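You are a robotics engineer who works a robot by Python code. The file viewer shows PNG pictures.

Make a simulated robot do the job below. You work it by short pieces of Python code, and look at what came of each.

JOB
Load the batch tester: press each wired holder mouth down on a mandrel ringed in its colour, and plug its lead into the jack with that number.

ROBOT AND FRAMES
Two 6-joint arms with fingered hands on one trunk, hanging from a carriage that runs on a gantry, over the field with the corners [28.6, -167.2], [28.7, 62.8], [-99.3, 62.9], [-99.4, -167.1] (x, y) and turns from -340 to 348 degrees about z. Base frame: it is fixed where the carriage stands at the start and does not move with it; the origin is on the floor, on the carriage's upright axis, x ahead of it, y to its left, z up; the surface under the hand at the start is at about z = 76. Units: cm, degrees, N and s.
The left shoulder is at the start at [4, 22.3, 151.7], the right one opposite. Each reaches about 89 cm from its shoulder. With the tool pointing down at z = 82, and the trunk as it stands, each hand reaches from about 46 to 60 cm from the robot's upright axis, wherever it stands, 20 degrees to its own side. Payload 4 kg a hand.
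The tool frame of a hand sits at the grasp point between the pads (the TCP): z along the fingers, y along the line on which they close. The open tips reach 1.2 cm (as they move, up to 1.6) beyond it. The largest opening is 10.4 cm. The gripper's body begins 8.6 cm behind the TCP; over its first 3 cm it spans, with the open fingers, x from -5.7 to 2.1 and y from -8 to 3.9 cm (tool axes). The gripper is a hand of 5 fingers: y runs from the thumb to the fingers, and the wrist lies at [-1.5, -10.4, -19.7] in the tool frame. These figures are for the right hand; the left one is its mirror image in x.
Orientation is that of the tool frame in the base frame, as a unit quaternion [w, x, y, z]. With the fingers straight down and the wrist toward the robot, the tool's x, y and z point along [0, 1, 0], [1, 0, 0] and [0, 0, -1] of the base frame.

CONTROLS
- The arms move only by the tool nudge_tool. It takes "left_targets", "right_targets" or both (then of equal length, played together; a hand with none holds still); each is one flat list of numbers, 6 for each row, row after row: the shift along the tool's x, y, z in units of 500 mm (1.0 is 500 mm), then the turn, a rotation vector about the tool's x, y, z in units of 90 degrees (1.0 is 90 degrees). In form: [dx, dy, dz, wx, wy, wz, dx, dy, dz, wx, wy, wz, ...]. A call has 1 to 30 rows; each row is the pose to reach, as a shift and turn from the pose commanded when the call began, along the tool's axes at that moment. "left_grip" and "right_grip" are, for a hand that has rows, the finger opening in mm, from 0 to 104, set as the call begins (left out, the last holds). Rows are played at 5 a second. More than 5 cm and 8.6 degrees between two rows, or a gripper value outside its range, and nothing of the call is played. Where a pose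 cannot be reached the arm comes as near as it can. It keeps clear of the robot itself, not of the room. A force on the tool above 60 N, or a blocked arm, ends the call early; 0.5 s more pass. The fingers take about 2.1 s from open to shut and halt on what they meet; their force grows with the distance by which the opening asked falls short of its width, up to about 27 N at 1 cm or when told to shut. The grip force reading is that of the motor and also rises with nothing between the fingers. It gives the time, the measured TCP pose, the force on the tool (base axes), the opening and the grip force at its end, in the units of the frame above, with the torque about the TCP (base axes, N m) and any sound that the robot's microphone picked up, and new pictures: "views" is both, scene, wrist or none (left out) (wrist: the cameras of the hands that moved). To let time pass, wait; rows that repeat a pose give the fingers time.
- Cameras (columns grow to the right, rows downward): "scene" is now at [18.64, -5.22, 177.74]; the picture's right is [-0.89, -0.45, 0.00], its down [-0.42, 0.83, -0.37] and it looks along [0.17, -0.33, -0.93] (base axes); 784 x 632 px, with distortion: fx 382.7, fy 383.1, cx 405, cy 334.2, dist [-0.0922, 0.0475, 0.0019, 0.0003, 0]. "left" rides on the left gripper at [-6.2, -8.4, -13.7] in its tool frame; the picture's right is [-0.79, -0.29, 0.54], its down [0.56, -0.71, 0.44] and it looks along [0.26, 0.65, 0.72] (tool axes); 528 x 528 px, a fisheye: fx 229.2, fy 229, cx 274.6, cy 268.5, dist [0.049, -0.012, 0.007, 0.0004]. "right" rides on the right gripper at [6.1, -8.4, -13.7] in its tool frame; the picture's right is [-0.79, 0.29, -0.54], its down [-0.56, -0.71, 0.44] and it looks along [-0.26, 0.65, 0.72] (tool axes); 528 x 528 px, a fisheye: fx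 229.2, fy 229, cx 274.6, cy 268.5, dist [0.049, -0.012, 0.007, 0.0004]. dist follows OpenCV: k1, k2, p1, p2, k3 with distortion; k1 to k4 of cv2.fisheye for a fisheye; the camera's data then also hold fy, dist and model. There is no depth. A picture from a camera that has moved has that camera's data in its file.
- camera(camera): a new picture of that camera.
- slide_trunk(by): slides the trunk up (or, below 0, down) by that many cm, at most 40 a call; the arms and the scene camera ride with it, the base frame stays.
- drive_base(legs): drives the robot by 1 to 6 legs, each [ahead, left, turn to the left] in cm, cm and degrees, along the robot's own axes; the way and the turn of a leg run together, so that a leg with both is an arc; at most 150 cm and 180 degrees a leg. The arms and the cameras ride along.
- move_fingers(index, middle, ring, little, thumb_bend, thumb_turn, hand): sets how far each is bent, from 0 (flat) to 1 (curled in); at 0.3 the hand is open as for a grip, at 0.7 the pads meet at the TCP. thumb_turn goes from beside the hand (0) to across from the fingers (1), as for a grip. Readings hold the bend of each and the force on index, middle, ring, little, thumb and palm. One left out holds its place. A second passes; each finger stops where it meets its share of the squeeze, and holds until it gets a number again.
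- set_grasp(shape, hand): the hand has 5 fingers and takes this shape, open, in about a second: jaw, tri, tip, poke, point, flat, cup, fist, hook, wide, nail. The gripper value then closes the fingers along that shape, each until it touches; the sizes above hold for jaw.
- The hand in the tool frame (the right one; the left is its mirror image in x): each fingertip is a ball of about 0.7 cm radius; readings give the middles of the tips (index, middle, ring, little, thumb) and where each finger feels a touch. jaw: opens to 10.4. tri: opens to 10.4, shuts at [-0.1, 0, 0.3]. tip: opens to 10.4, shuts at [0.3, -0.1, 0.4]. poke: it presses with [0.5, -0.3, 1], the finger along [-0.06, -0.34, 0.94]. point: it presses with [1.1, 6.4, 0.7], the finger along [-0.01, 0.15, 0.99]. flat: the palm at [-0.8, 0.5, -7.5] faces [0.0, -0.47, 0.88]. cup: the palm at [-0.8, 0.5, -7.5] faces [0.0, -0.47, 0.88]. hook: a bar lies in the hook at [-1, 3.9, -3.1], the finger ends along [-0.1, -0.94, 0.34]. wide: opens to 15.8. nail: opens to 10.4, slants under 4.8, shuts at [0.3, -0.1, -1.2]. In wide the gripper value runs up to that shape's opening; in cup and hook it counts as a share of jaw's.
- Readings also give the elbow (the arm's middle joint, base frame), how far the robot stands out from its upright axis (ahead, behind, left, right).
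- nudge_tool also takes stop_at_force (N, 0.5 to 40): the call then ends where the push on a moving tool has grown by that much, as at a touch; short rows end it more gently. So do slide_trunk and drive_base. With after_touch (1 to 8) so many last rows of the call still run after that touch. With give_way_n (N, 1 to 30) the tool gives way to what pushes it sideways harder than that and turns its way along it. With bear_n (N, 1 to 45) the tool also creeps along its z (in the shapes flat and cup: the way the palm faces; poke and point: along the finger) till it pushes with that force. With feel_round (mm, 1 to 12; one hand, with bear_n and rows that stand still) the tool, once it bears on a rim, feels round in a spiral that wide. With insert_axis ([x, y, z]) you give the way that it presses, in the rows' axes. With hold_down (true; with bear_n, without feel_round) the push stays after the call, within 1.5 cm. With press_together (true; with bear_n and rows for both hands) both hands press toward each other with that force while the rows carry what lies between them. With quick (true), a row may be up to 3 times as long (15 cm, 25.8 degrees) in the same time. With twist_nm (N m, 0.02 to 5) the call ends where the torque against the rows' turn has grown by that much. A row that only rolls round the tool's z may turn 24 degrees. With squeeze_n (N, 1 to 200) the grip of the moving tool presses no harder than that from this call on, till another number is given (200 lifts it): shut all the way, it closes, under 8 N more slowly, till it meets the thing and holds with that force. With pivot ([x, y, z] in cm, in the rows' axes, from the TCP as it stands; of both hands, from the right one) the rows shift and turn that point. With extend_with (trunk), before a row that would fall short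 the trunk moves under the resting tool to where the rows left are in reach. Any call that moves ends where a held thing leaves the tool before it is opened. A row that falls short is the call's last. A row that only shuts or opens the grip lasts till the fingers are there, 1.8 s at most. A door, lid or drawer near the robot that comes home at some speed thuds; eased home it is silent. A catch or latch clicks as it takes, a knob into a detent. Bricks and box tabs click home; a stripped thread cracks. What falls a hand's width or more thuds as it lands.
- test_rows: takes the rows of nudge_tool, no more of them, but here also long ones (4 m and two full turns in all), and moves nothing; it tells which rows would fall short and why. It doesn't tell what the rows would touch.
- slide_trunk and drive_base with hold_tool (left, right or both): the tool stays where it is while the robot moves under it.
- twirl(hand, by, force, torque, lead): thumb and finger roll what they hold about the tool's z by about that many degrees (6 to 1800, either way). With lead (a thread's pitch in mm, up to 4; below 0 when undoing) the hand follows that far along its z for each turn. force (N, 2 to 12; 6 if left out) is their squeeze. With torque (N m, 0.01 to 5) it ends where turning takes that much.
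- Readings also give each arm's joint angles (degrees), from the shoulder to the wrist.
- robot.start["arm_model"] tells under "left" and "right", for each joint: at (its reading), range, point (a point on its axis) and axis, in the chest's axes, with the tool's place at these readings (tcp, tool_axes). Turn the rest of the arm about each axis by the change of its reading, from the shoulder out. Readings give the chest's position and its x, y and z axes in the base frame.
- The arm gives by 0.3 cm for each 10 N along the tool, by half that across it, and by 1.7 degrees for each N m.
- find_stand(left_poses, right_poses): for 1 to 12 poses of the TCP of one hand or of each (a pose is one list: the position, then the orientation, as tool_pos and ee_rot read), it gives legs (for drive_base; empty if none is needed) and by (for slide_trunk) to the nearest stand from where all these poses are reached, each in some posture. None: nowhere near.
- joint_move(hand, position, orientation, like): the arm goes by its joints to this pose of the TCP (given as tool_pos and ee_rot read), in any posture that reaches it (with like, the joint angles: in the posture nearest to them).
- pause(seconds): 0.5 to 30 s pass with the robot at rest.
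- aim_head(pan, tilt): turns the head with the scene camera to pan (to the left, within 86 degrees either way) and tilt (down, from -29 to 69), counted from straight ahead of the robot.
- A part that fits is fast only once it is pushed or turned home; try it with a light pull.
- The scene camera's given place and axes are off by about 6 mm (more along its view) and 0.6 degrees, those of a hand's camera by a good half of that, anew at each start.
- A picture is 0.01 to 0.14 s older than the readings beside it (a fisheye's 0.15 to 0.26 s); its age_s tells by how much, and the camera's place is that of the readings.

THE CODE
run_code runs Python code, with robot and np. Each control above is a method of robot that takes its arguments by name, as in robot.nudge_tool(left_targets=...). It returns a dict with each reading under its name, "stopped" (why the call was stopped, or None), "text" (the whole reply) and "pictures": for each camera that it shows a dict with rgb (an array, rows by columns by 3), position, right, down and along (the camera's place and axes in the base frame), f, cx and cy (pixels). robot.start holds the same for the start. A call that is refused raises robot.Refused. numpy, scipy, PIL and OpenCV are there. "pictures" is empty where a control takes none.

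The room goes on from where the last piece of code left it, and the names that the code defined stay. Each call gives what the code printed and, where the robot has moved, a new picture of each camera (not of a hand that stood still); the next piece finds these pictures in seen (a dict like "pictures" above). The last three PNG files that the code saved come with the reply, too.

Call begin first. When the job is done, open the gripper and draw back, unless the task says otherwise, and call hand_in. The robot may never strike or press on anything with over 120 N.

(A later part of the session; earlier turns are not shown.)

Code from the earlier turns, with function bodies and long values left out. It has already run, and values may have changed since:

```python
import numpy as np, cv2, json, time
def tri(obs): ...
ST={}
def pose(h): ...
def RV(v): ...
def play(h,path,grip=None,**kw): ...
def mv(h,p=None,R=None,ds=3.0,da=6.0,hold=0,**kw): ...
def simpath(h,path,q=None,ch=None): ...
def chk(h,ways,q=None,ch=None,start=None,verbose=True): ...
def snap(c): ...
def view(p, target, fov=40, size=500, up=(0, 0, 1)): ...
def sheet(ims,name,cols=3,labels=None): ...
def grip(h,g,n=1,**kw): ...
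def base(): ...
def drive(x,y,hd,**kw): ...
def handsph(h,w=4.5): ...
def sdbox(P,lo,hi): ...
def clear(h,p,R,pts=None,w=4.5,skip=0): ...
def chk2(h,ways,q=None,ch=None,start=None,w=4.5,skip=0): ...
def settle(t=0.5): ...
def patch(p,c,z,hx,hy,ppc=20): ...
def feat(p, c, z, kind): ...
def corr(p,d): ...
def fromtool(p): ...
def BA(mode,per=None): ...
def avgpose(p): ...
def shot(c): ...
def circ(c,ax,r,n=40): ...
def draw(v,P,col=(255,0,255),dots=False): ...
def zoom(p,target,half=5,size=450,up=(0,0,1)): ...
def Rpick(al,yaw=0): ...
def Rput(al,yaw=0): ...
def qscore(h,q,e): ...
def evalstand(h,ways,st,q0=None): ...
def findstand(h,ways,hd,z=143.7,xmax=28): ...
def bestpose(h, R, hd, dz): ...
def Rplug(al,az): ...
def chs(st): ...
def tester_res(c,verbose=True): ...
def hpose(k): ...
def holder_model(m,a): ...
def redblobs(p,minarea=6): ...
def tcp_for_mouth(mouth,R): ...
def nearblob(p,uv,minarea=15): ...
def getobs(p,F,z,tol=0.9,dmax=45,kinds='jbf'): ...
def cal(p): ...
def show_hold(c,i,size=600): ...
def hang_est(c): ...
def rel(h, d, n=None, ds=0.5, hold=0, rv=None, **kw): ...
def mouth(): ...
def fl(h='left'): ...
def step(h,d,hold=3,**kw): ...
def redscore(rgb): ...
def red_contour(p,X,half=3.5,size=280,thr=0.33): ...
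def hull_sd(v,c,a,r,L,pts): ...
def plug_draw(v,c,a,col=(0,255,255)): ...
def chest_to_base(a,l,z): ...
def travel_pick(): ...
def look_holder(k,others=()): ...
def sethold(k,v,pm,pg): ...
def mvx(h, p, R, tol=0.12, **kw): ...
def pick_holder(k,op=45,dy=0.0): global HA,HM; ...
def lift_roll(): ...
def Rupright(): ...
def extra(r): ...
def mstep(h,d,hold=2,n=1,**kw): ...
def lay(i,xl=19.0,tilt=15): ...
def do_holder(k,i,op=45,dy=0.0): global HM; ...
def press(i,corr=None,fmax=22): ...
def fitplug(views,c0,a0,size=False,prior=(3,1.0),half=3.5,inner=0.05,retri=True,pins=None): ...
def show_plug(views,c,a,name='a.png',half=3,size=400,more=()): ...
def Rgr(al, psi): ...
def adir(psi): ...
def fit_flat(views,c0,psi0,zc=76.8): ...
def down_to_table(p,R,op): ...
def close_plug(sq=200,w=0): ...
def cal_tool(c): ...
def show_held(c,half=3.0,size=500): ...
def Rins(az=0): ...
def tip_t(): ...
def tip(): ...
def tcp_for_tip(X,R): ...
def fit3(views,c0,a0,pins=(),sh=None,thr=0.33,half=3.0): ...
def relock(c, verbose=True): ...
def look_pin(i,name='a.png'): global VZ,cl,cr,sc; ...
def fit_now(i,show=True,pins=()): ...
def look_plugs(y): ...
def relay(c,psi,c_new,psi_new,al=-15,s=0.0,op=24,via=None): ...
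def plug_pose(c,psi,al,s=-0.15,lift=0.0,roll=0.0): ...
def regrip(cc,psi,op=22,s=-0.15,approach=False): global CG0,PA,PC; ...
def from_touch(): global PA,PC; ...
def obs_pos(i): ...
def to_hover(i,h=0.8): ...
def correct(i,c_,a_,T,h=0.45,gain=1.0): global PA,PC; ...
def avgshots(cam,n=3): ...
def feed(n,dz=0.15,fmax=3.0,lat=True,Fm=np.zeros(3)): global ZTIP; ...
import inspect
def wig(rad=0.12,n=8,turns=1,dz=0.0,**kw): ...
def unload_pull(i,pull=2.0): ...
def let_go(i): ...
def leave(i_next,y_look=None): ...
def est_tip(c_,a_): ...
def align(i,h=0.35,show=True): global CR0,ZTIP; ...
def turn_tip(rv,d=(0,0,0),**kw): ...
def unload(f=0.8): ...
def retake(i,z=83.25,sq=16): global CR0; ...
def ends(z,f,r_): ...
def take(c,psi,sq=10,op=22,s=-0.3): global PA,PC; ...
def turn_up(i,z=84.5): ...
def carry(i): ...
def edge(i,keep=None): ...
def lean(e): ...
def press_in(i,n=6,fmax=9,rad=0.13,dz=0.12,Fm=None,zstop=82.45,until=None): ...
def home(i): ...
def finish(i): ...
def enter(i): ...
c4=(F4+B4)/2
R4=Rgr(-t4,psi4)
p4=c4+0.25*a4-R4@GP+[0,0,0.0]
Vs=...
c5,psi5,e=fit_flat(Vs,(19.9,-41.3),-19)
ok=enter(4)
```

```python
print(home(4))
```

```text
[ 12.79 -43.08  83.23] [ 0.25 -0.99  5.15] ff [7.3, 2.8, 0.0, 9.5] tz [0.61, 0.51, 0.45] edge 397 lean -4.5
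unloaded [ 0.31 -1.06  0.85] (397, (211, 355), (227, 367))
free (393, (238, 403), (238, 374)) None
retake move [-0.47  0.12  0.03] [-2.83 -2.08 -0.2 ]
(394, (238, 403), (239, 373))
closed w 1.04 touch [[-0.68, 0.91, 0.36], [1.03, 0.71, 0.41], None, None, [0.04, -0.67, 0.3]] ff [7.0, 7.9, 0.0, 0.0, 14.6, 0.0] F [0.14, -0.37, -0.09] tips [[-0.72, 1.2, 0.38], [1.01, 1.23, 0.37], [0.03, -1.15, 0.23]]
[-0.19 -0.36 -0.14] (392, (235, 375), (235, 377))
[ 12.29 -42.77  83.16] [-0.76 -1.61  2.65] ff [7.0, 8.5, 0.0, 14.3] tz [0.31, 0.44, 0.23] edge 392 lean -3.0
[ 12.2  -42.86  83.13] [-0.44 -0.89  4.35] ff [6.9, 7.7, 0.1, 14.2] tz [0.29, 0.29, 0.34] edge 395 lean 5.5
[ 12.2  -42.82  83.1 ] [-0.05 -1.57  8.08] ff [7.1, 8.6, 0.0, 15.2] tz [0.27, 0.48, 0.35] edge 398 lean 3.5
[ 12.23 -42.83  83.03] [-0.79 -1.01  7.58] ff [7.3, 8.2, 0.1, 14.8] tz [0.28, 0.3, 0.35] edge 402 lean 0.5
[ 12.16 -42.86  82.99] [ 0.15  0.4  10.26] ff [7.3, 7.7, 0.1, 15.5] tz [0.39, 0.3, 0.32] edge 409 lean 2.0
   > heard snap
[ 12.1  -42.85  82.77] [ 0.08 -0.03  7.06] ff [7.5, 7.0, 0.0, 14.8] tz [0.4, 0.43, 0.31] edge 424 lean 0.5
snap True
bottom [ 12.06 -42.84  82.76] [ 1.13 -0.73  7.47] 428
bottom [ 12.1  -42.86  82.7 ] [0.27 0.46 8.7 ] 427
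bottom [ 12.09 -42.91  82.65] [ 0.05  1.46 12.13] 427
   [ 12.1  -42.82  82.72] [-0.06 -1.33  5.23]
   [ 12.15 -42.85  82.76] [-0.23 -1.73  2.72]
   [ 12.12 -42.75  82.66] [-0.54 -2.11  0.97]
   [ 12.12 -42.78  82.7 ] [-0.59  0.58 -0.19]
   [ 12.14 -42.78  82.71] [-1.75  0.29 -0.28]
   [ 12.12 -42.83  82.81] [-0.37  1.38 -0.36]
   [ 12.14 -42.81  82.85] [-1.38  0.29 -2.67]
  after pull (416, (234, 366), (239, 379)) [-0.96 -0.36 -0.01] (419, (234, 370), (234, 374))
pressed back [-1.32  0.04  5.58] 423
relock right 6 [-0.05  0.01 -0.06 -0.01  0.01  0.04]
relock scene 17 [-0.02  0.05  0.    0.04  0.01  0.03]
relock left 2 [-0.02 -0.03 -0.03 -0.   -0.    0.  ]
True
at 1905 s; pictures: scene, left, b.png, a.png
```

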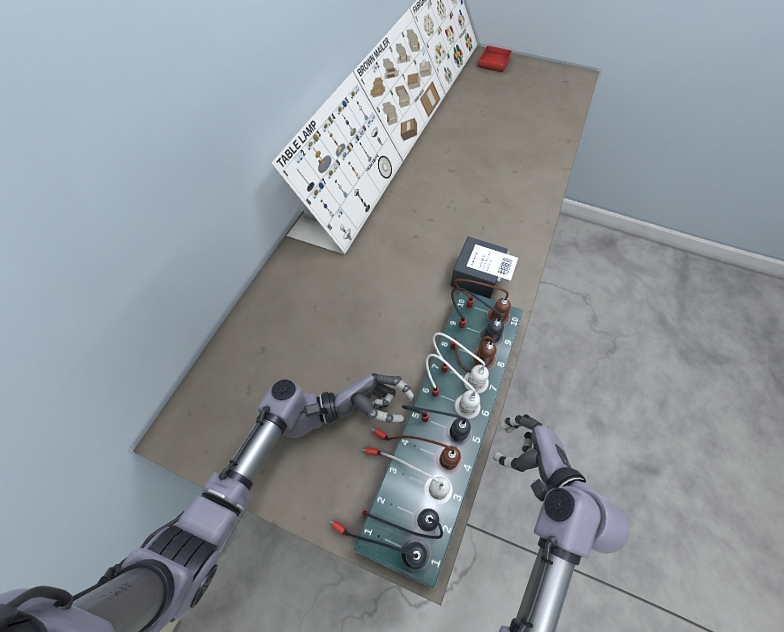

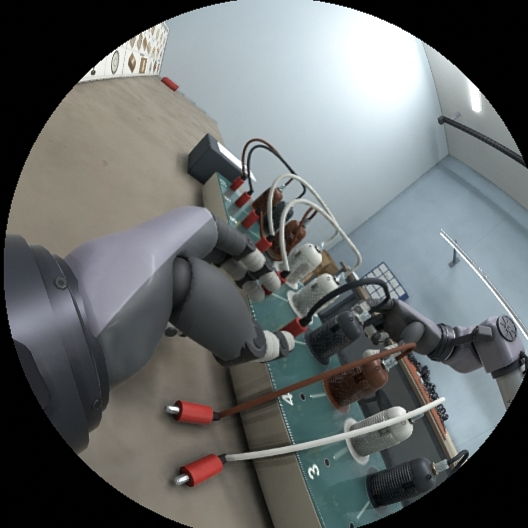

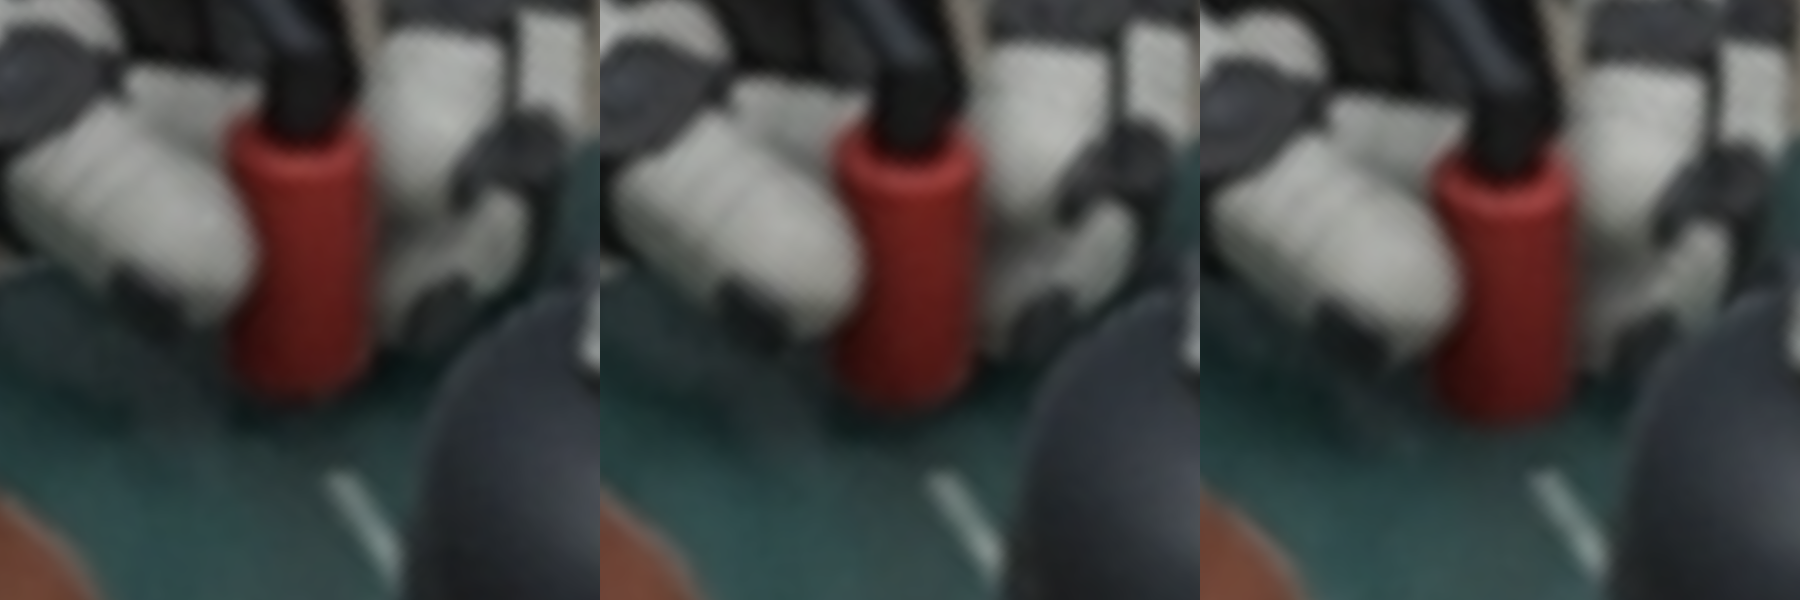

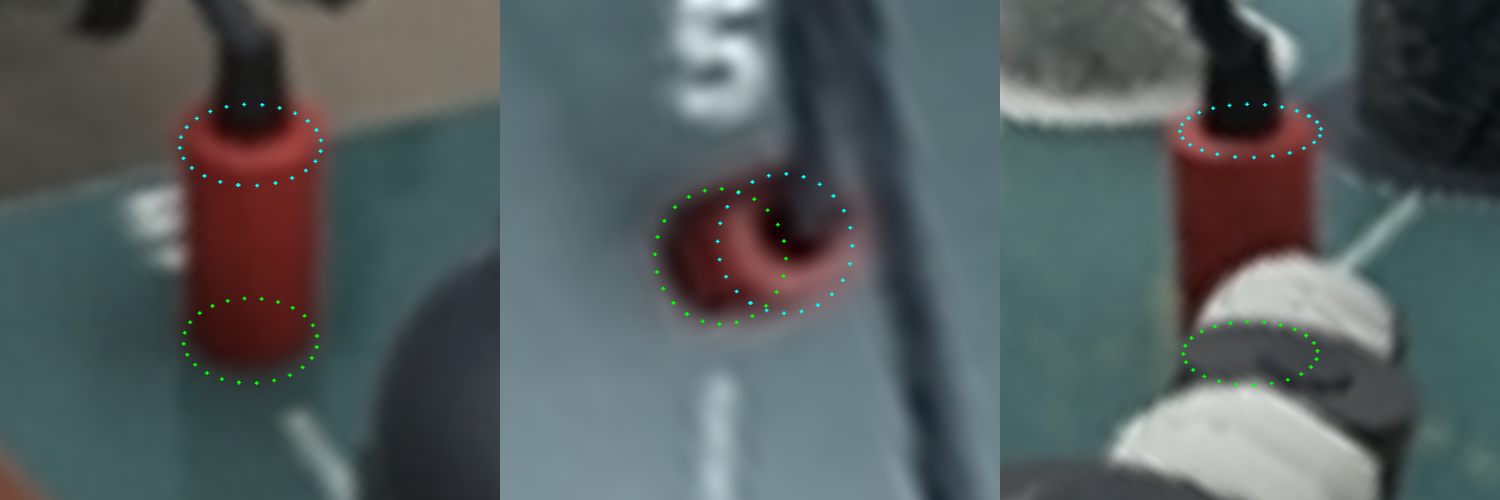

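```python
if leave(3):
    Vs=look_plugs(-35)
    c4,psi4,e=fit_flat(Vs,(19.8,-37.1),-4); print(c4,psi4,e)
    sc=relock(shot('scene'))
    ims=show_plug(Vs,c4,adir(psi4),name=None); ZL=[zoom(v,[14,-42,88],9,500) for v in Vs+[sc]]
    sheet(ims,'a.png',2); sheet(ZL,'b.png',3)
```

```text
base [ -8.    7.2 -89.7]
[ 19.72 -37.01  76.8 ] -9.16265280396752 0.03417927765846593
relock scene 16 [-0.03  0.01  0.02  0.    0.01  0.03]
at 1924 s; pictures: scene, right, left, a.png, b.png
```

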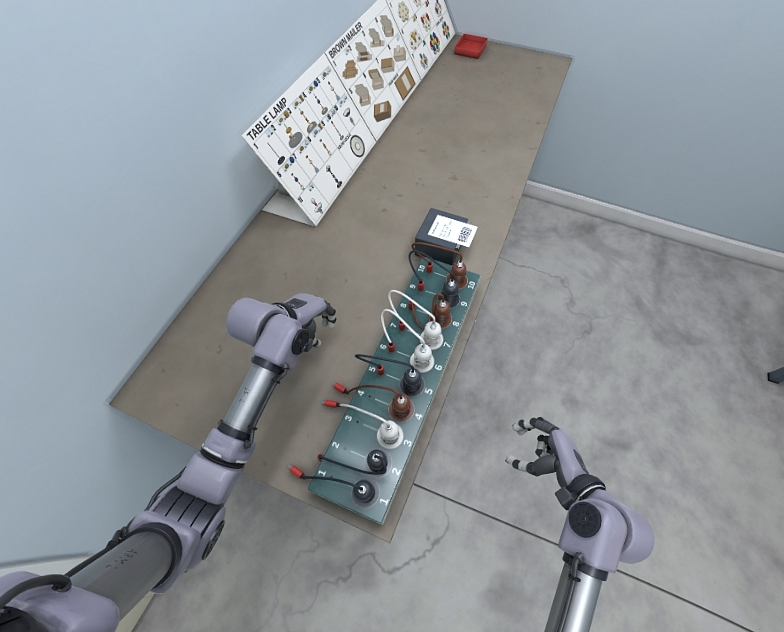

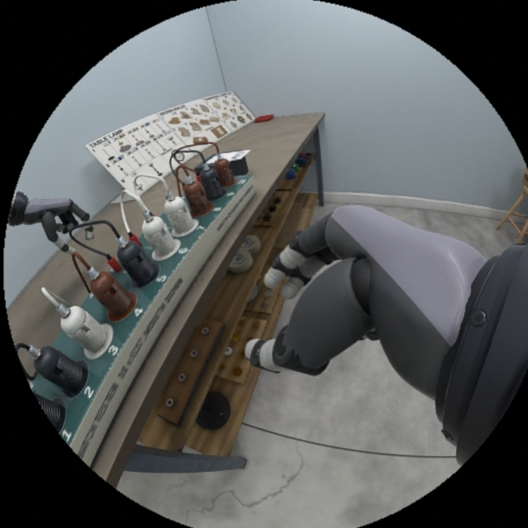

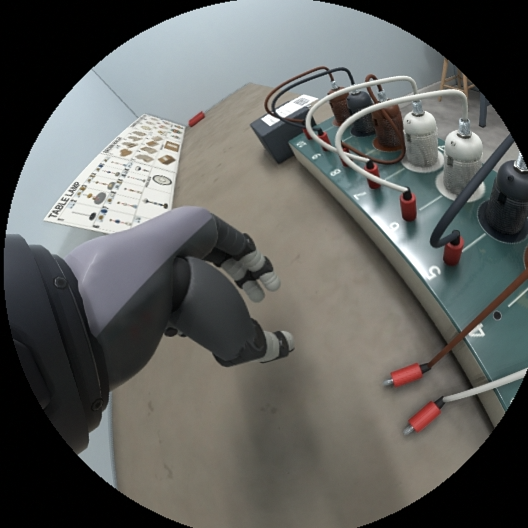

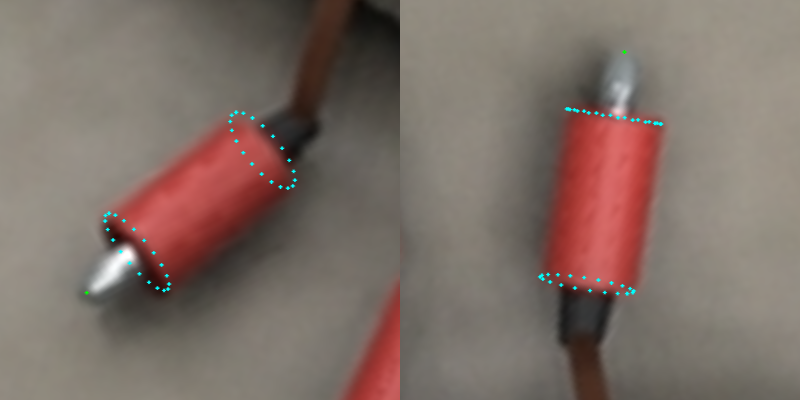

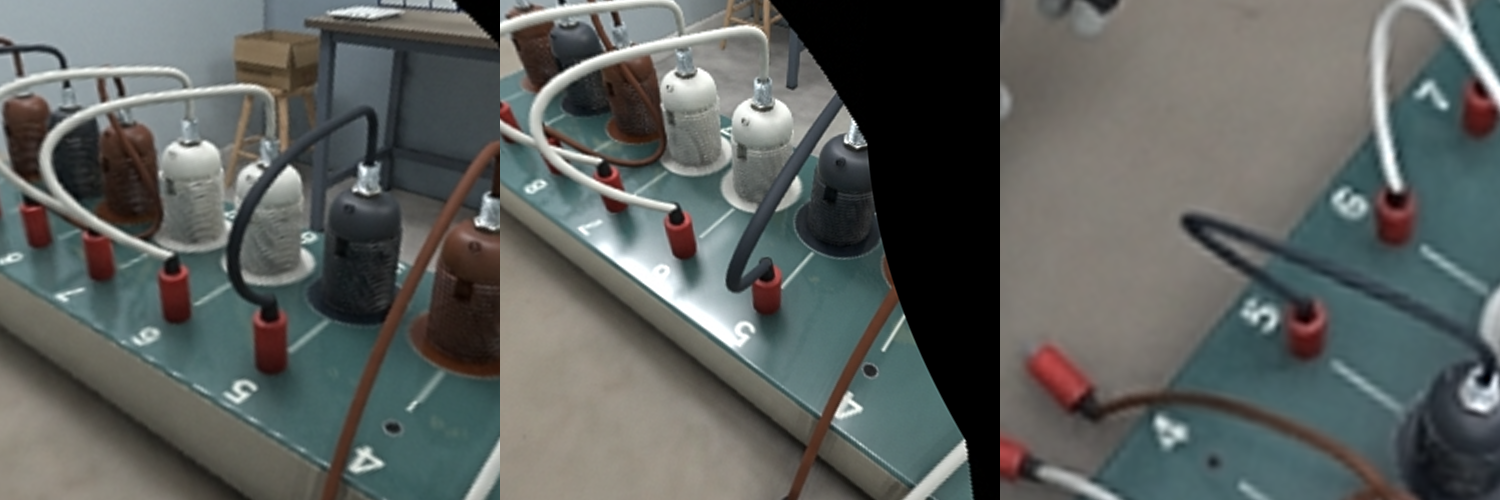

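```python
print(tri([(ZL[0],(233,250)),(ZL[1],(232,280)),(ZL[2],(187,218))]))
if take(c4,psi4+3): print(carry(3))
```

```text
(array([ 16.13, -41.07,  89.28]), [array([-3., -2.]), array([-1.2, -0.3]), array([-0.7,  4.1])])
table touch dz 0.00 [-0.32  0.35  2.22] [None, None, None, None, [-0.29, -2.26, 1.22]]
closed w 0.91 touch [[-0.65, 0.68, 0.42], [0.95, 0.7, 0.46], None, None, [-0.03, -0.75, 0.44]] ff [4.3, 5.2, 0.0, 0.0, 10.3, 0.1] F [0.15, 0.35, 2.52] tips [[-0.64, 1.23, 0.36], [0.92, 1.17, 0.33], [-0.12, -1.3, 0.34]]
lifted [[-0.62, 0.77, 0.51], [1.04, 0.58, 0.46], None, None, [0.0, -0.64, 0.41]] [4.4, 4.6, 0.0, 0.0, 9.3, 0.1]
hover [ 0.1  -0.02  0.87] [[-0.6, 0.74, 0.41], [0.99, 0.58, 0.49], None, None, [0.09, -0.81, 0.39]] [4.4, 4.5, 0.1, 0.0, 9.3, 0.0]
relock right 6 [-0.1   0.04 -0.14 -0.02 -0.01  0.02]
relock scene 18 [ 0.01  0.    0.05 -0.01 -0.01  0.01]
centre [ 11.72 -36.65  83.92] axis [ 0.1  -0.05 -0.99] tip-jack [ 0.17 -0.12  0.69] sd [0.06 0.04 0.06 0.03 0.02] shifts [ 0.   -0.01 -0.01  0.02  0.01  0.03] in tool [ 0.59 -0.04  0.7 ] [ 1.    0.03 -0.03]
tip est [-0.25 -0.07  0.67] axis [ 0.03 -0.04 -1.  ] move [ 0.25  0.07 -0.22]
relock right 6 [-0.1   0.04 -0.14 -0.02 -0.01  0.02]
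relock scene 18 [ 0.   -0.01  0.05 -0.01 -0.01  0.02]
centre [ 12.03 -36.65  83.62] axis [ 0.05 -0.04 -1.  ] tip-jack [ 0.37 -0.1   0.38] sd [0.05 0.04 0.06 0.03 0.02] shifts [ 0.01 -0.   -0.   -0.01  0.04  0.01] in tool [ 0.65 -0.02  0.71] [1.   0.02 0.02]
tip est [ 0.07 -0.06  0.38] axis [ 0.01 -0.03 -1.  ] move [-0.07  0.06 -0.08]
True
at 1952 s; pictures: scene, right, left, a.png
```

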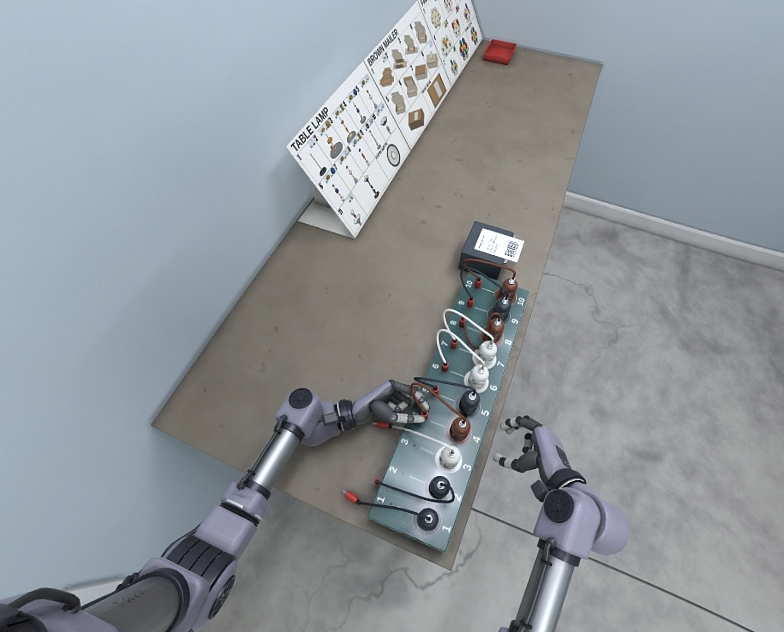

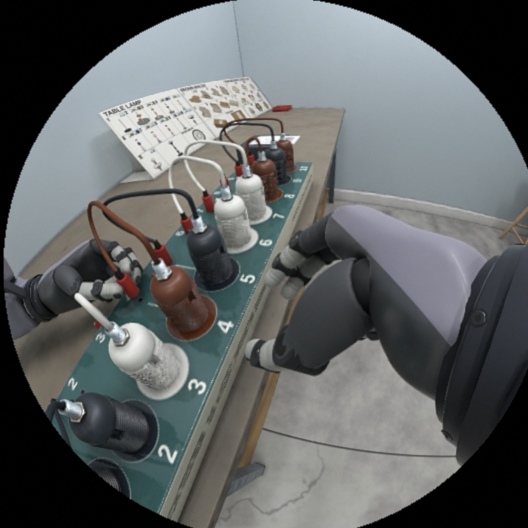

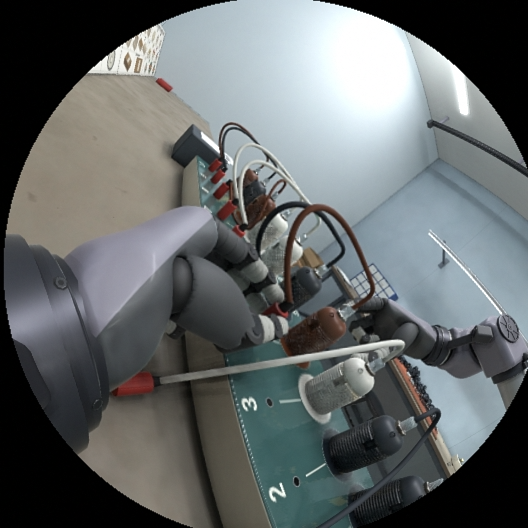

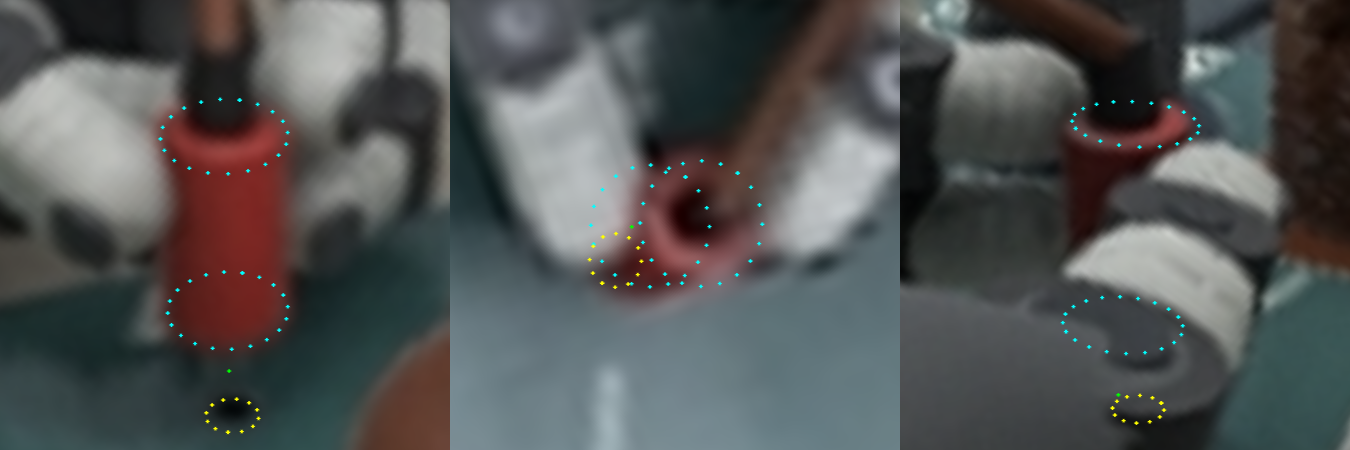

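```python
if enter(3): print(home(3))
```

```text
(325, (219, 370), (223, 363))
dy -0.08 (325, (219, 371), (222, 363))
cmd 0.18 tcp z 84.20 F [ 0.06  0.08 -0.22] T [0.05, -0.02, -0.03] ff [4.7, 4.5, 0.0, 0.0, 9.3] tz [0.42, 0.39, 0.4]
cmd 0.06 tcp z 84.07 F [-0.05  0.02 -0.34] T [0.01, -0.01, 0.0] ff [4.7, 4.5, 0.1, 0.1, 9.3] tz [0.39, 0.48, 0.41]
cmd -0.06 tcp z 83.90 F [ 0.26  0.15 -0.25] T [0.0, 0.02, 0.03] ff [4.7, 4.5, 0.0, 0.0, 9.3] tz [0.41, 0.46, 0.42]
cmd -0.18 tcp z 83.76 F [ 0.18 -0.68  0.69] T [0.0, 0.01, 0.02] ff [4.6, 5.2, 0.2, 0.1, 9.0] tz [0.42, 0.59, 0.37]
cmd -0.30 tcp z 83.70 F [ 0.47 -0.33  1.32] T [-0.04, 0.0, -0.01] ff [4.9, 4.7, 0.1, 0.1, 9.2] tz [0.41, 0.6, 0.41]
cmd -0.42 tcp z 83.64 F [ 0.57 -0.47  2.24] T [-0.02, -0.02, 0.0] ff [4.9, 5.0, 0.0, 0.0, 9.4] tz [0.41, 0.47, 0.4]
cmd -0.54 tcp z 83.45 F [0.68 0.   2.97] T [0.02, -0.02, -0.01] ff [4.7, 4.3, 0.0, 0.0, 9.4] tz [0.4, 0.61, 0.36]
[ 12.72 -36.74  83.4 ] [ 1.15 -0.07  5.75] ff [4.7, 4.1, 0.0, 9.2] tz [0.37, 0.49, 0.4] edge 389 lean 4.0
entered? (388, (230, 376), (231, 371)) 83.4
[ 12.7  -36.78  83.47] [ 1.29 -0.33  2.62] ff [4.2, 5.0, 0.0, 8.6] tz [0.45, 0.61, 0.44] edge 390 lean -7.0
unloaded [ 0.61 -0.8   1.48] (392, (207, 359), (224, 367))
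free (390, (203, 377), (227, 368)) None
retake move [-0.4  -0.2  -0.15] [ 1.24 -1.97 -0.24]
(390, (193, 372), (227, 364))
closed w 0.96 touch [[-0.56, 0.6, 0.24], [0.98, 0.52, 0.44], None, None, [-0.04, -0.78, 0.22]] ff [6.9, 7.5, 0.0, 0.0, 14.4, 0.1] F [-0.1, 0.32, 0.19] tips [[-0.57, 1.14, 0.35], [1.01, 1.07, 0.39], [0.0, -1.37, 0.31]]
[-0.08 -0.01  0.36] (382, (226, 362), (233, 375))
[ 12.38 -36.97  83.2 ] [-0.56  0.17  2.38] ff [8.1, 8.0, 0.0, 16.0] tz [0.28, 0.38, 0.21] edge 375 lean -5.0
[ 12.28 -36.91  83.11] [0.   0.29 4.52] ff [8.0, 8.0, 0.0, 16.4] tz [0.35, 0.4, 0.2] edge 381 lean -0.5
[ 12.31 -36.91  83.09] [-0.53 -0.68  6.94] ff [6.6, 8.9, 0.0, 15.0] tz [0.28, 0.42, 0.32] edge 383 lean -6.0
[ 12.23 -37.16  83.2 ] [-0.52  0.32  9.35] ff [7.1, 7.5, 0.0, 16.0] tz [0.32, 0.24, 0.29] edge 384 lean 2.0
[ 12.23 -37.14  82.94] [-0.41  2.3  11.65] ff [7.1, 6.8, 0.0, 17.4] tz [0.3, 0.36, 0.24] edge 385 lean 4.0
[ 12.15 -36.96  83.07] [-0.2   0.95 11.62] ff [6.8, 8.5, 0.1, 16.5] tz [0.33, 0.36, 0.23] edge 389 lean -5.0
[ 12.11 -36.97  83.03] [-0.17  0.39 11.19] ff [7.2, 8.3, 0.0, 16.5] tz [0.3, 0.33, 0.21] edge 391 lean -2.0
[ 12.31 -36.82  82.94] [ 0.13  0.14 10.78] ff [7.1, 8.3, 0.0, 15.9] tz [0.29, 0.31, 0.2] edge 392 lean -3.5
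[ 12.31 -36.87  82.89] [ 0.12  0.58 11.19] ff [7.0, 8.4, 0.0, 16.1] tz [0.32, 0.26, 0.27] edge 393 lean 1.0
[ 12.33 -36.83  82.89] [-0.74 -0.22 10.69] ff [7.1, 8.3, 0.0, 16.0] tz [0.32, 0.33, 0.18] edge 393 lean 0.0
[ 12.17 -36.96  82.87] [-0.27  0.97 13.44] ff [6.8, 8.1, 0.0, 16.6] tz [0.25, 0.3, 0.3] edge 395 lean 0.0
snap False
False
at 2002 s; pictures: scene, left, b.png
```

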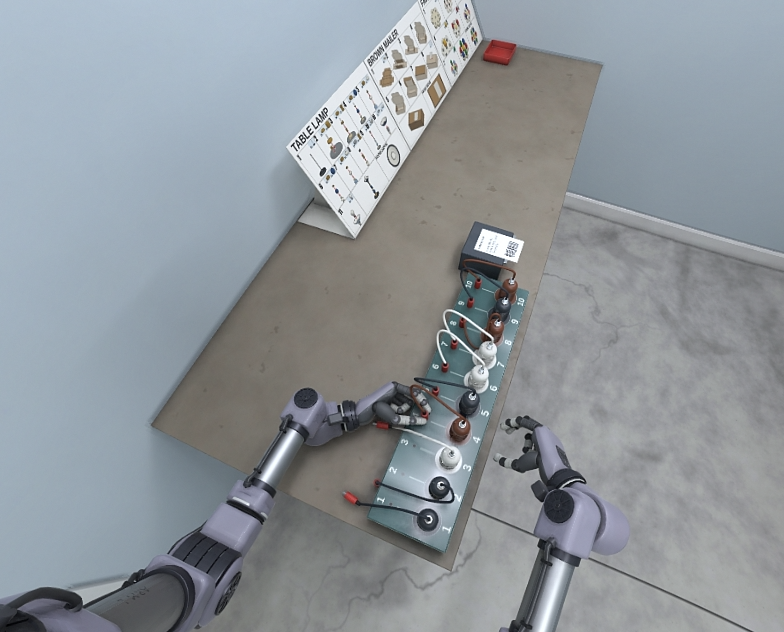

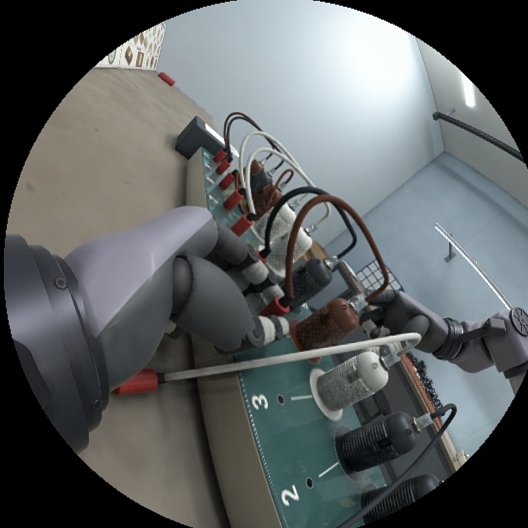

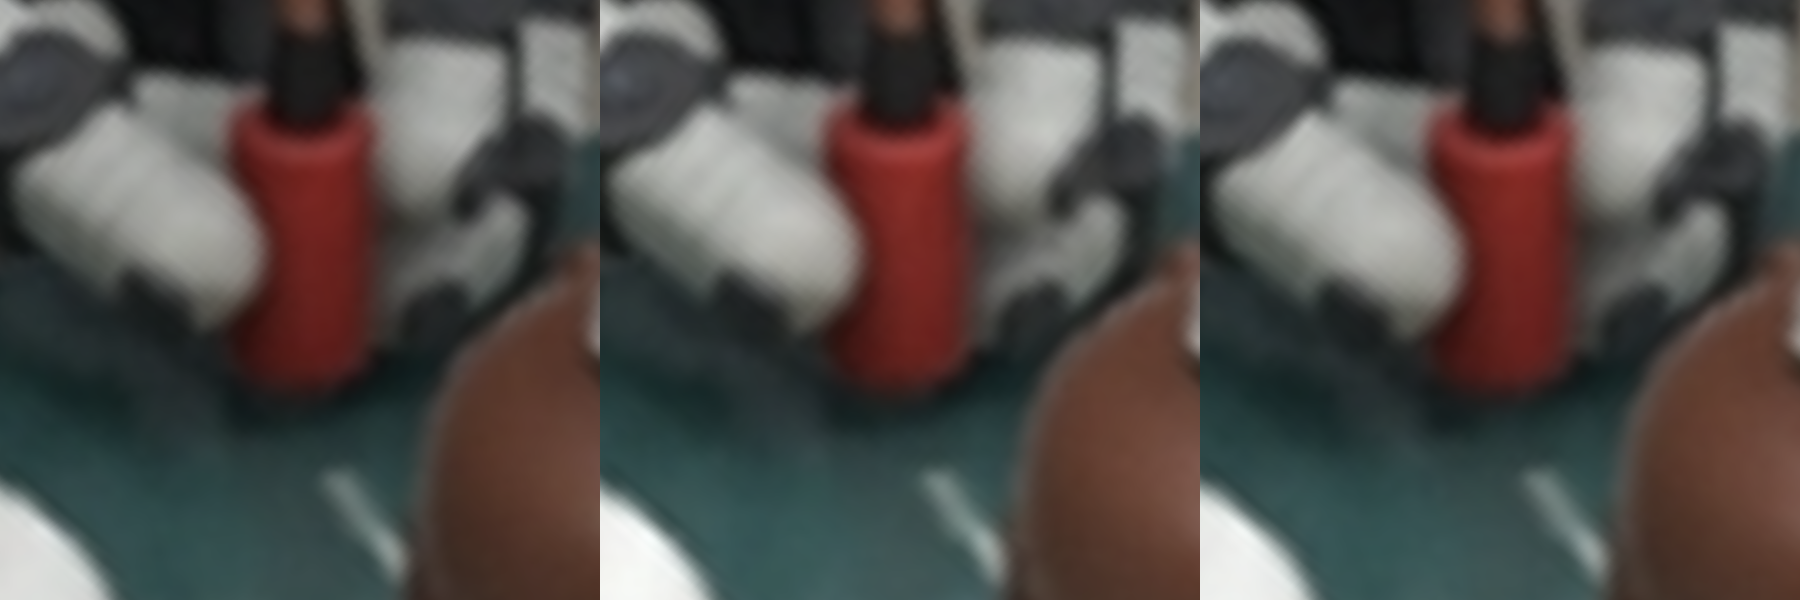

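```python
if retake(3,z=83.3):
    for k in range(3):
        Fm,r=mstep('left',[-0.08,0,-0.03],hold=4); print(Fm,edge(3))
        if Fm[0]>0.7: break
    ok=press_in(3,10,fmax=11.5,Fm=np.array([0,Fm[1],Fm[2]])); print(ok)
    if ok: finish(3)
```

```text
unloaded [ 0.22 -1.6   0.2 ] (397, (214, 353), (228, 367))
free (395, (215, 383), (231, 367)) None
retake move [ 0.07 -0.08  0.17] [-0.14 -0.13  0.19]
(394, (213, 385), (231, 368))
closed w 1.17 touch [[-0.75, 0.78, 0.28], [0.96, 0.65, 0.3], None, None, [0.01, -0.66, 0.31]] ff [7.6, 5.2, 0.1, 0.0, 13.5, 0.0] F [-0.57, 0.22, 0.14] tips [[-0.67, 1.19, 0.37], [0.99, 1.24, 0.31], [0.03, -1.19, 0.2]]
[-0.64  0.67  0.21] (392, (230, 371), (233, 375))
[0.29 0.62 0.35] (393, (235, 376), (237, 377))
[1.03 0.91 0.64] (396, (240, 380), (239, 379))
[ 12.21 -36.83  83.2 ] [ 0.58 -0.16  1.28] ff [7.8, 6.3, 0.0, 14.1] tz [0.34, 0.44, 0.27] edge 395 lean -3.0
[ 12.21 -36.82  83.16] [0.97 0.19 3.67] ff [8.6, 6.2, 0.0, 15.0] tz [0.43, 0.45, 0.17] edge 397 lean -1.5
[ 12.17 -36.92  82.98] [0.63 0.4  6.35] ff [8.6, 5.7, 0.0, 15.4] tz [0.4, 0.4, 0.25] edge 399 lean 4.0
[ 12.22 -36.87  82.95] [-0.1   1.14  8.68] ff [8.0, 5.3, 0.0, 14.8] tz [0.39, 0.42, 0.21] edge 400 lean -1.5
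[ 12.27 -36.69  82.93] [ 0.93 -0.2   6.81] ff [7.7, 6.6, 0.0, 14.3] tz [0.38, 0.39, 0.17] edge 415 lean -9.5
   > heard snap
[ 12.31 -36.75  82.76] [ 0.23 -0.04  6.47] ff [8.1, 6.1, 0.0, 13.7] tz [0.49, 0.36, 0.32] edge 418 lean -2.0
True
bottom [ 12.3  -36.78  82.73] [0.54 0.53 8.26] 418
bottom [ 12.31 -36.84  82.59] [0.84 1.6  9.38] 422
   [ 12.25 -36.72  82.69] [ 0.09 -0.42  5.07]
   [ 12.22 -36.56  82.67] [-0.73 -1.12  1.9 ]
   [ 12.21 -36.57  82.68] [-0.48 -0.11  0.85]
   [ 12.19 -36.58  82.72] [-0.46 -0.71  0.29]
   [ 12.19 -36.58  82.71] [-0.02 -0.78  0.12]
   [ 12.28 -36.61  82.96] [-0.43 -0.38 -1.44]
  after pull (417, (219, 356), (232, 375)) [-0.3  -0.32  0.33] (417, (224, 363), (231, 375))
pressed back [ 0.7  -0.19  5.9 ] 420
relock right 7 [-0.03  0.02 -0.01 -0.    0.04  0.03]
relock scene 19 [-0.01  0.01  0.05 -0.01 -0.    0.  ]
relock left 4 [ 0.01  0.   -0.07 -0.01 -0.   -0.  ]
at 2054 s; pictures: scene, left, b.png, a.png
```

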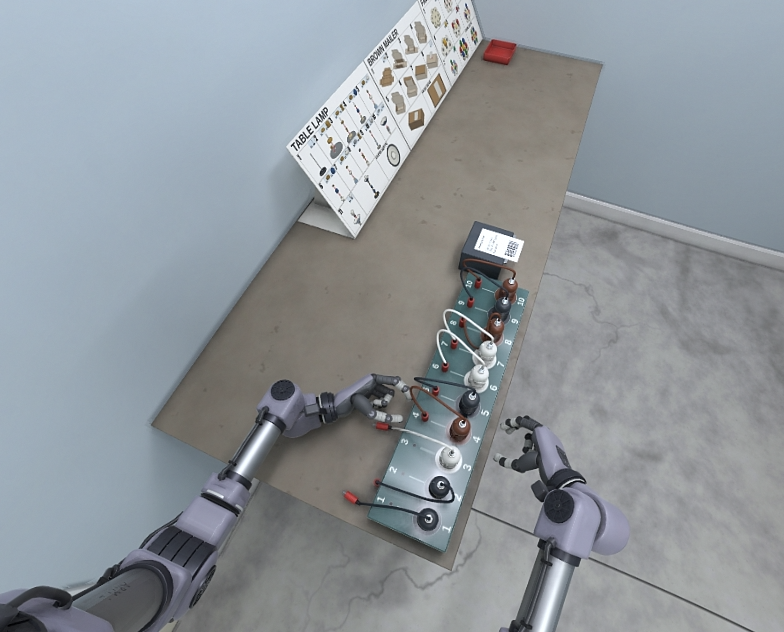

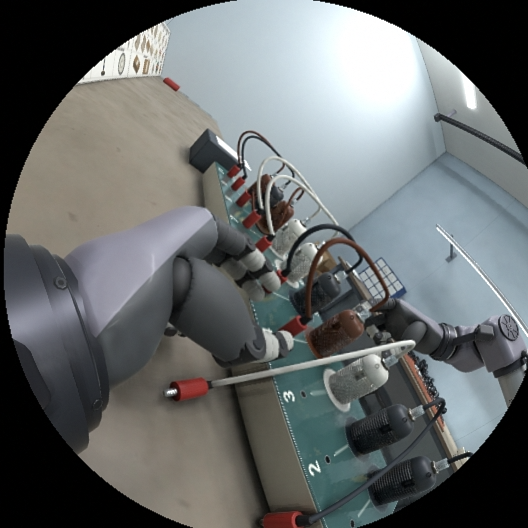

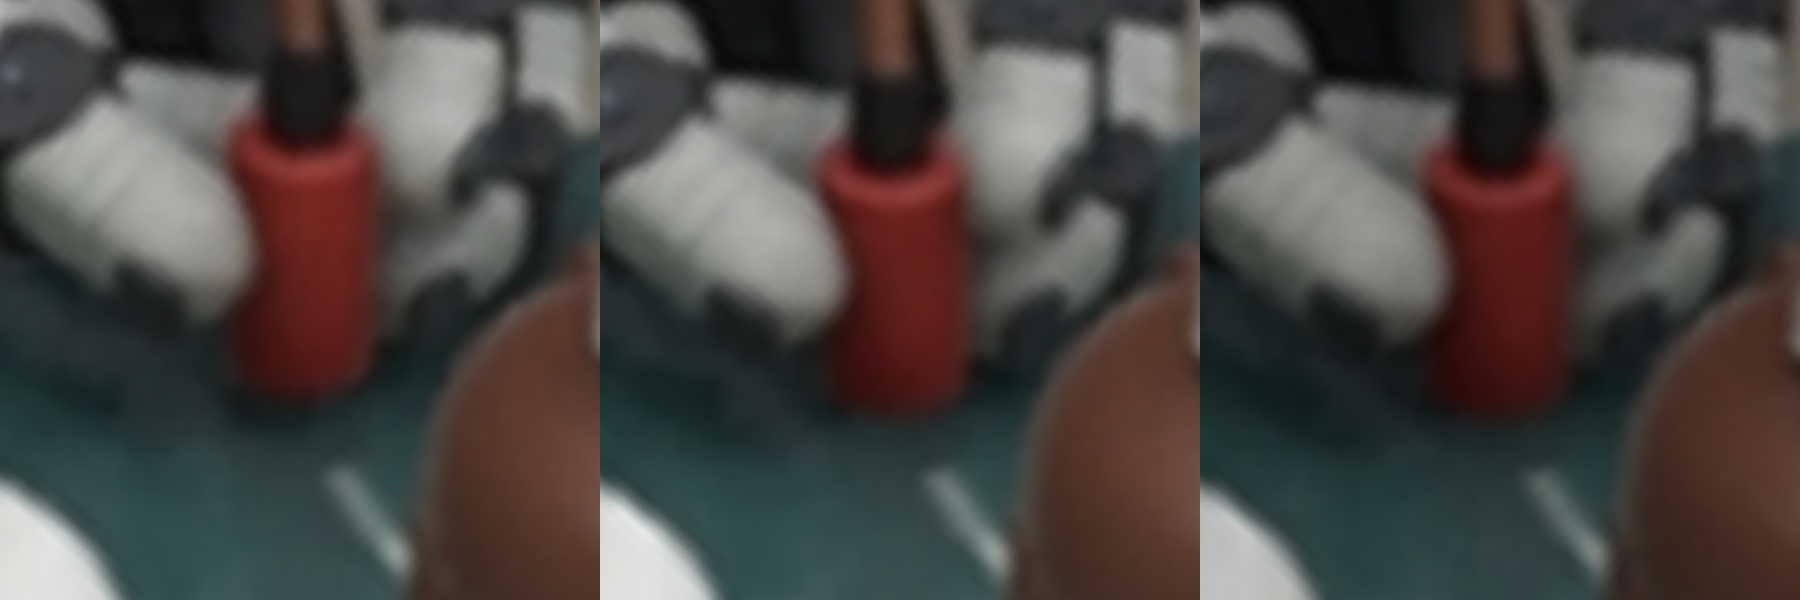

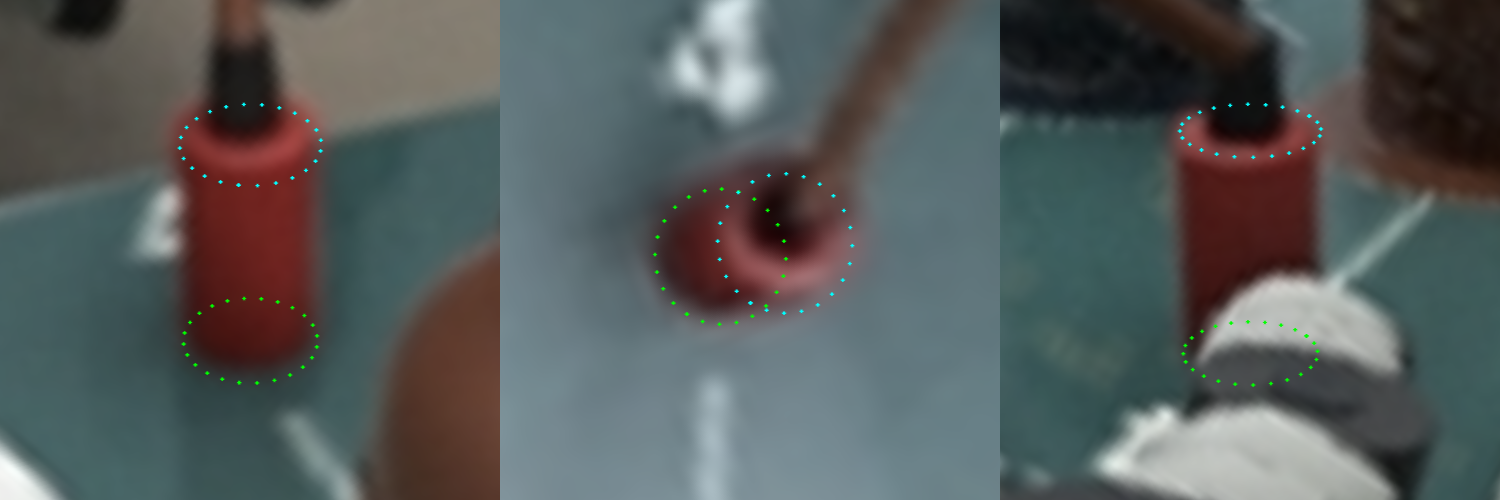

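```python
src=inspect.getsource(press_in).replace("l=np.clip(Fm[:2]*0.05,-0.1,0.1)*(np.abs(Fm[:2])>0.6); t=lean(e)","Fe=Fm[:2]-[0.5,0]; l=np.clip(Fe*0.05,-0.1,0.1)*(np.abs(Fe)>0.55); t=lean(e)")
exec(src)
def home(i):
    press_in(i,1,fmax=4.5)
    for rep in range(2):
        if not retake(i,z=83.3): return False
        for k in range(3):
            Fm,r=mstep('left',[-0.07,0,-0.03],hold=4); print(Fm,edge(i))
            if Fm[0]>0.6: break
        ok=press_in(i,9,fmax=11,Fm=np.array([0.5,Fm[1],Fm[2]]),zstop=82.55); print('snap',ok)
        if ok: finish(i); break
        if ST['stopped']: break
    return ok
if leave(2):
    Vs=look_plugs(-30)
    c3,psi3,e=fit_flat(Vs,(19.9,-33.0),10); print(c3,psi3,e)
    show_plug(Vs,c3,adir(psi3),more=[zoom(v,[16,-28,79],10,400) for v in Vs])
```

```text
base [ -8.1  13.3 -89.7]
[ 19.96 -32.63  76.8 ] 12.619707921599401 0.020584360152671045
at 2073 s; pictures: scene, right, left, a.png
```

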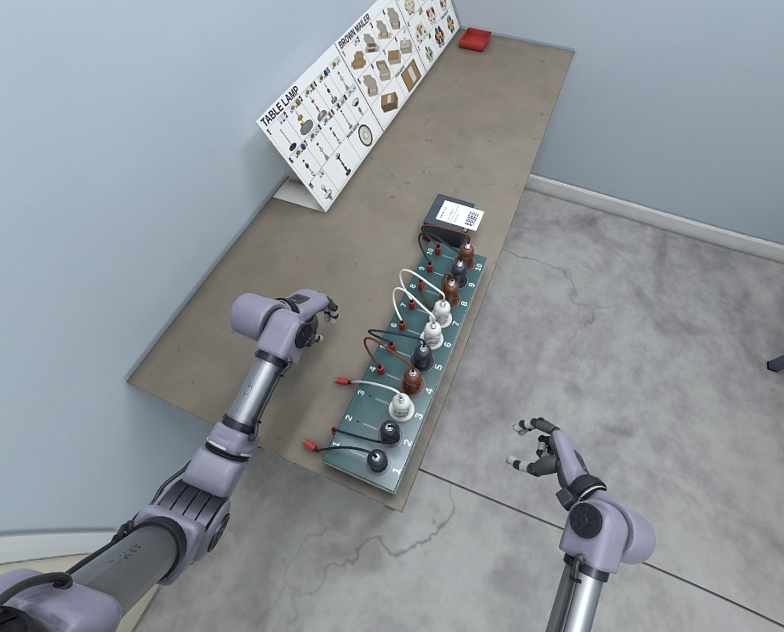

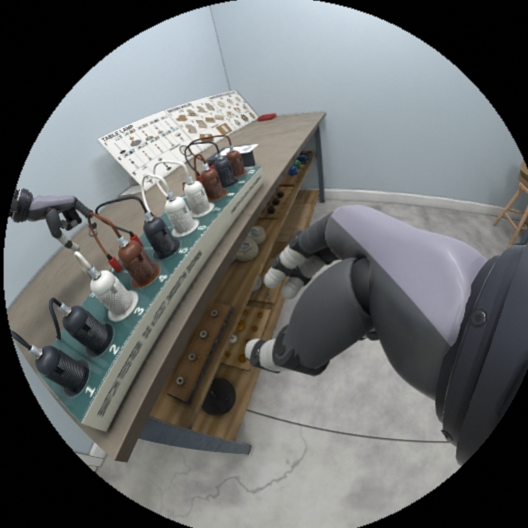

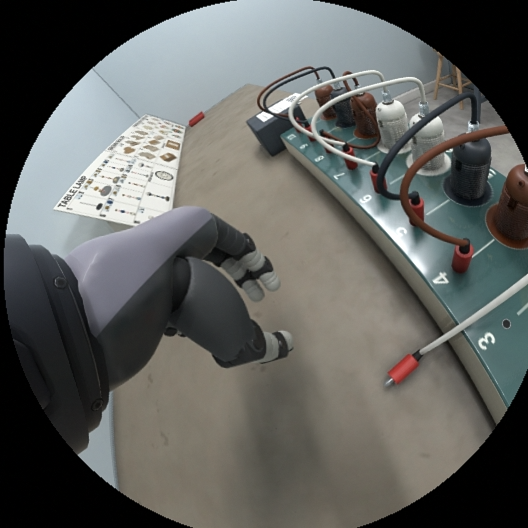

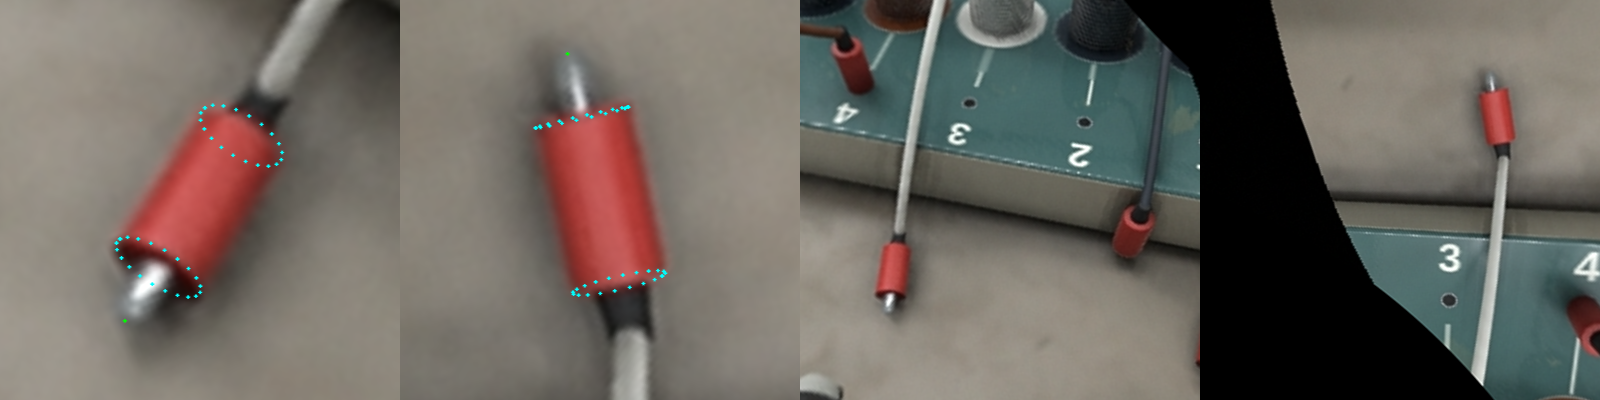

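```python
if take(c3,psi3-4,op=23): print(carry(2))
```

```text
table touch dz -0.03 [ 0.2  -0.18  1.69] [None, None, None, None, [-0.34, -2.35, 1.21]]
closed w 1.06 touch [[-0.77, 0.79, 0.42], [0.95, 0.67, 0.49], None, None, [0.16, -0.68, 0.43]] ff [4.5, 4.0, 0.1, 0.0, 9.3, 0.0] F [-0.07, 0.54, 1.83] tips [[-0.71, 1.29, 0.33], [0.99, 1.19, 0.34], [-0.08, -1.23, 0.23]]
lifted [[-0.65, 0.98, 0.35], [1.06, 0.68, 0.49], None, None, [0.12, -0.68, 0.38]] [4.5, 4.1, 0.0, 0.0, 8.5, 0.0]
hover [0.05 0.02 0.91] [[-0.7, 0.88, 0.37], [0.97, 0.72, 0.52], None, None, [0.06, -0.68, 0.42]] [4.9, 3.2, 0.0, 0.0, 8.2, 0.0]
relock right 8 [-0.07  0.08 -0.04 -0.02 -0.    0.01]
relock scene 15 [ 0.    0.02  0.02  0.01 -0.02 -0.03]
centre [ 11.69 -30.78  84.07] axis [ 0.09 -0.01 -1.  ] tip-jack [ 0.13 -0.16  0.83] sd [0.06 0.04 0.06 0.05 0.03] shifts [ 0.    0.    0.   -0.    0.   -0.01] in tool [0.49 0.08 0.7 ] [ 1.   -0.01 -0.02]
tip est [-0.27 -0.15  0.82] axis [ 0.03 -0.   -1.  ] move [ 0.27  0.15 -0.37]
relock right 8 [-0.07  0.08 -0.04 -0.02 -0.    0.01]
relock scene 15 [ 0.    0.02  0.02  0.01 -0.02 -0.02]
centre [ 11.93 -30.66  83.75] axis [ 0.09 -0.03 -1.  ] tip-jack [ 0.37 -0.08  0.51] sd [0.06 0.04 0.06 0.04 0.03] shifts [-0.    0.    0.01 -0.01  0.   -0.03] in tool [0.49 0.01 0.61] [ 1.    0.01 -0.02]
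tip est [-0.03 -0.05  0.5 ] axis [ 0.03 -0.02 -1.  ] move [ 0.03  0.05 -0.2 ]
True
at 2101 s; pictures: scene, right, left, a.png
```

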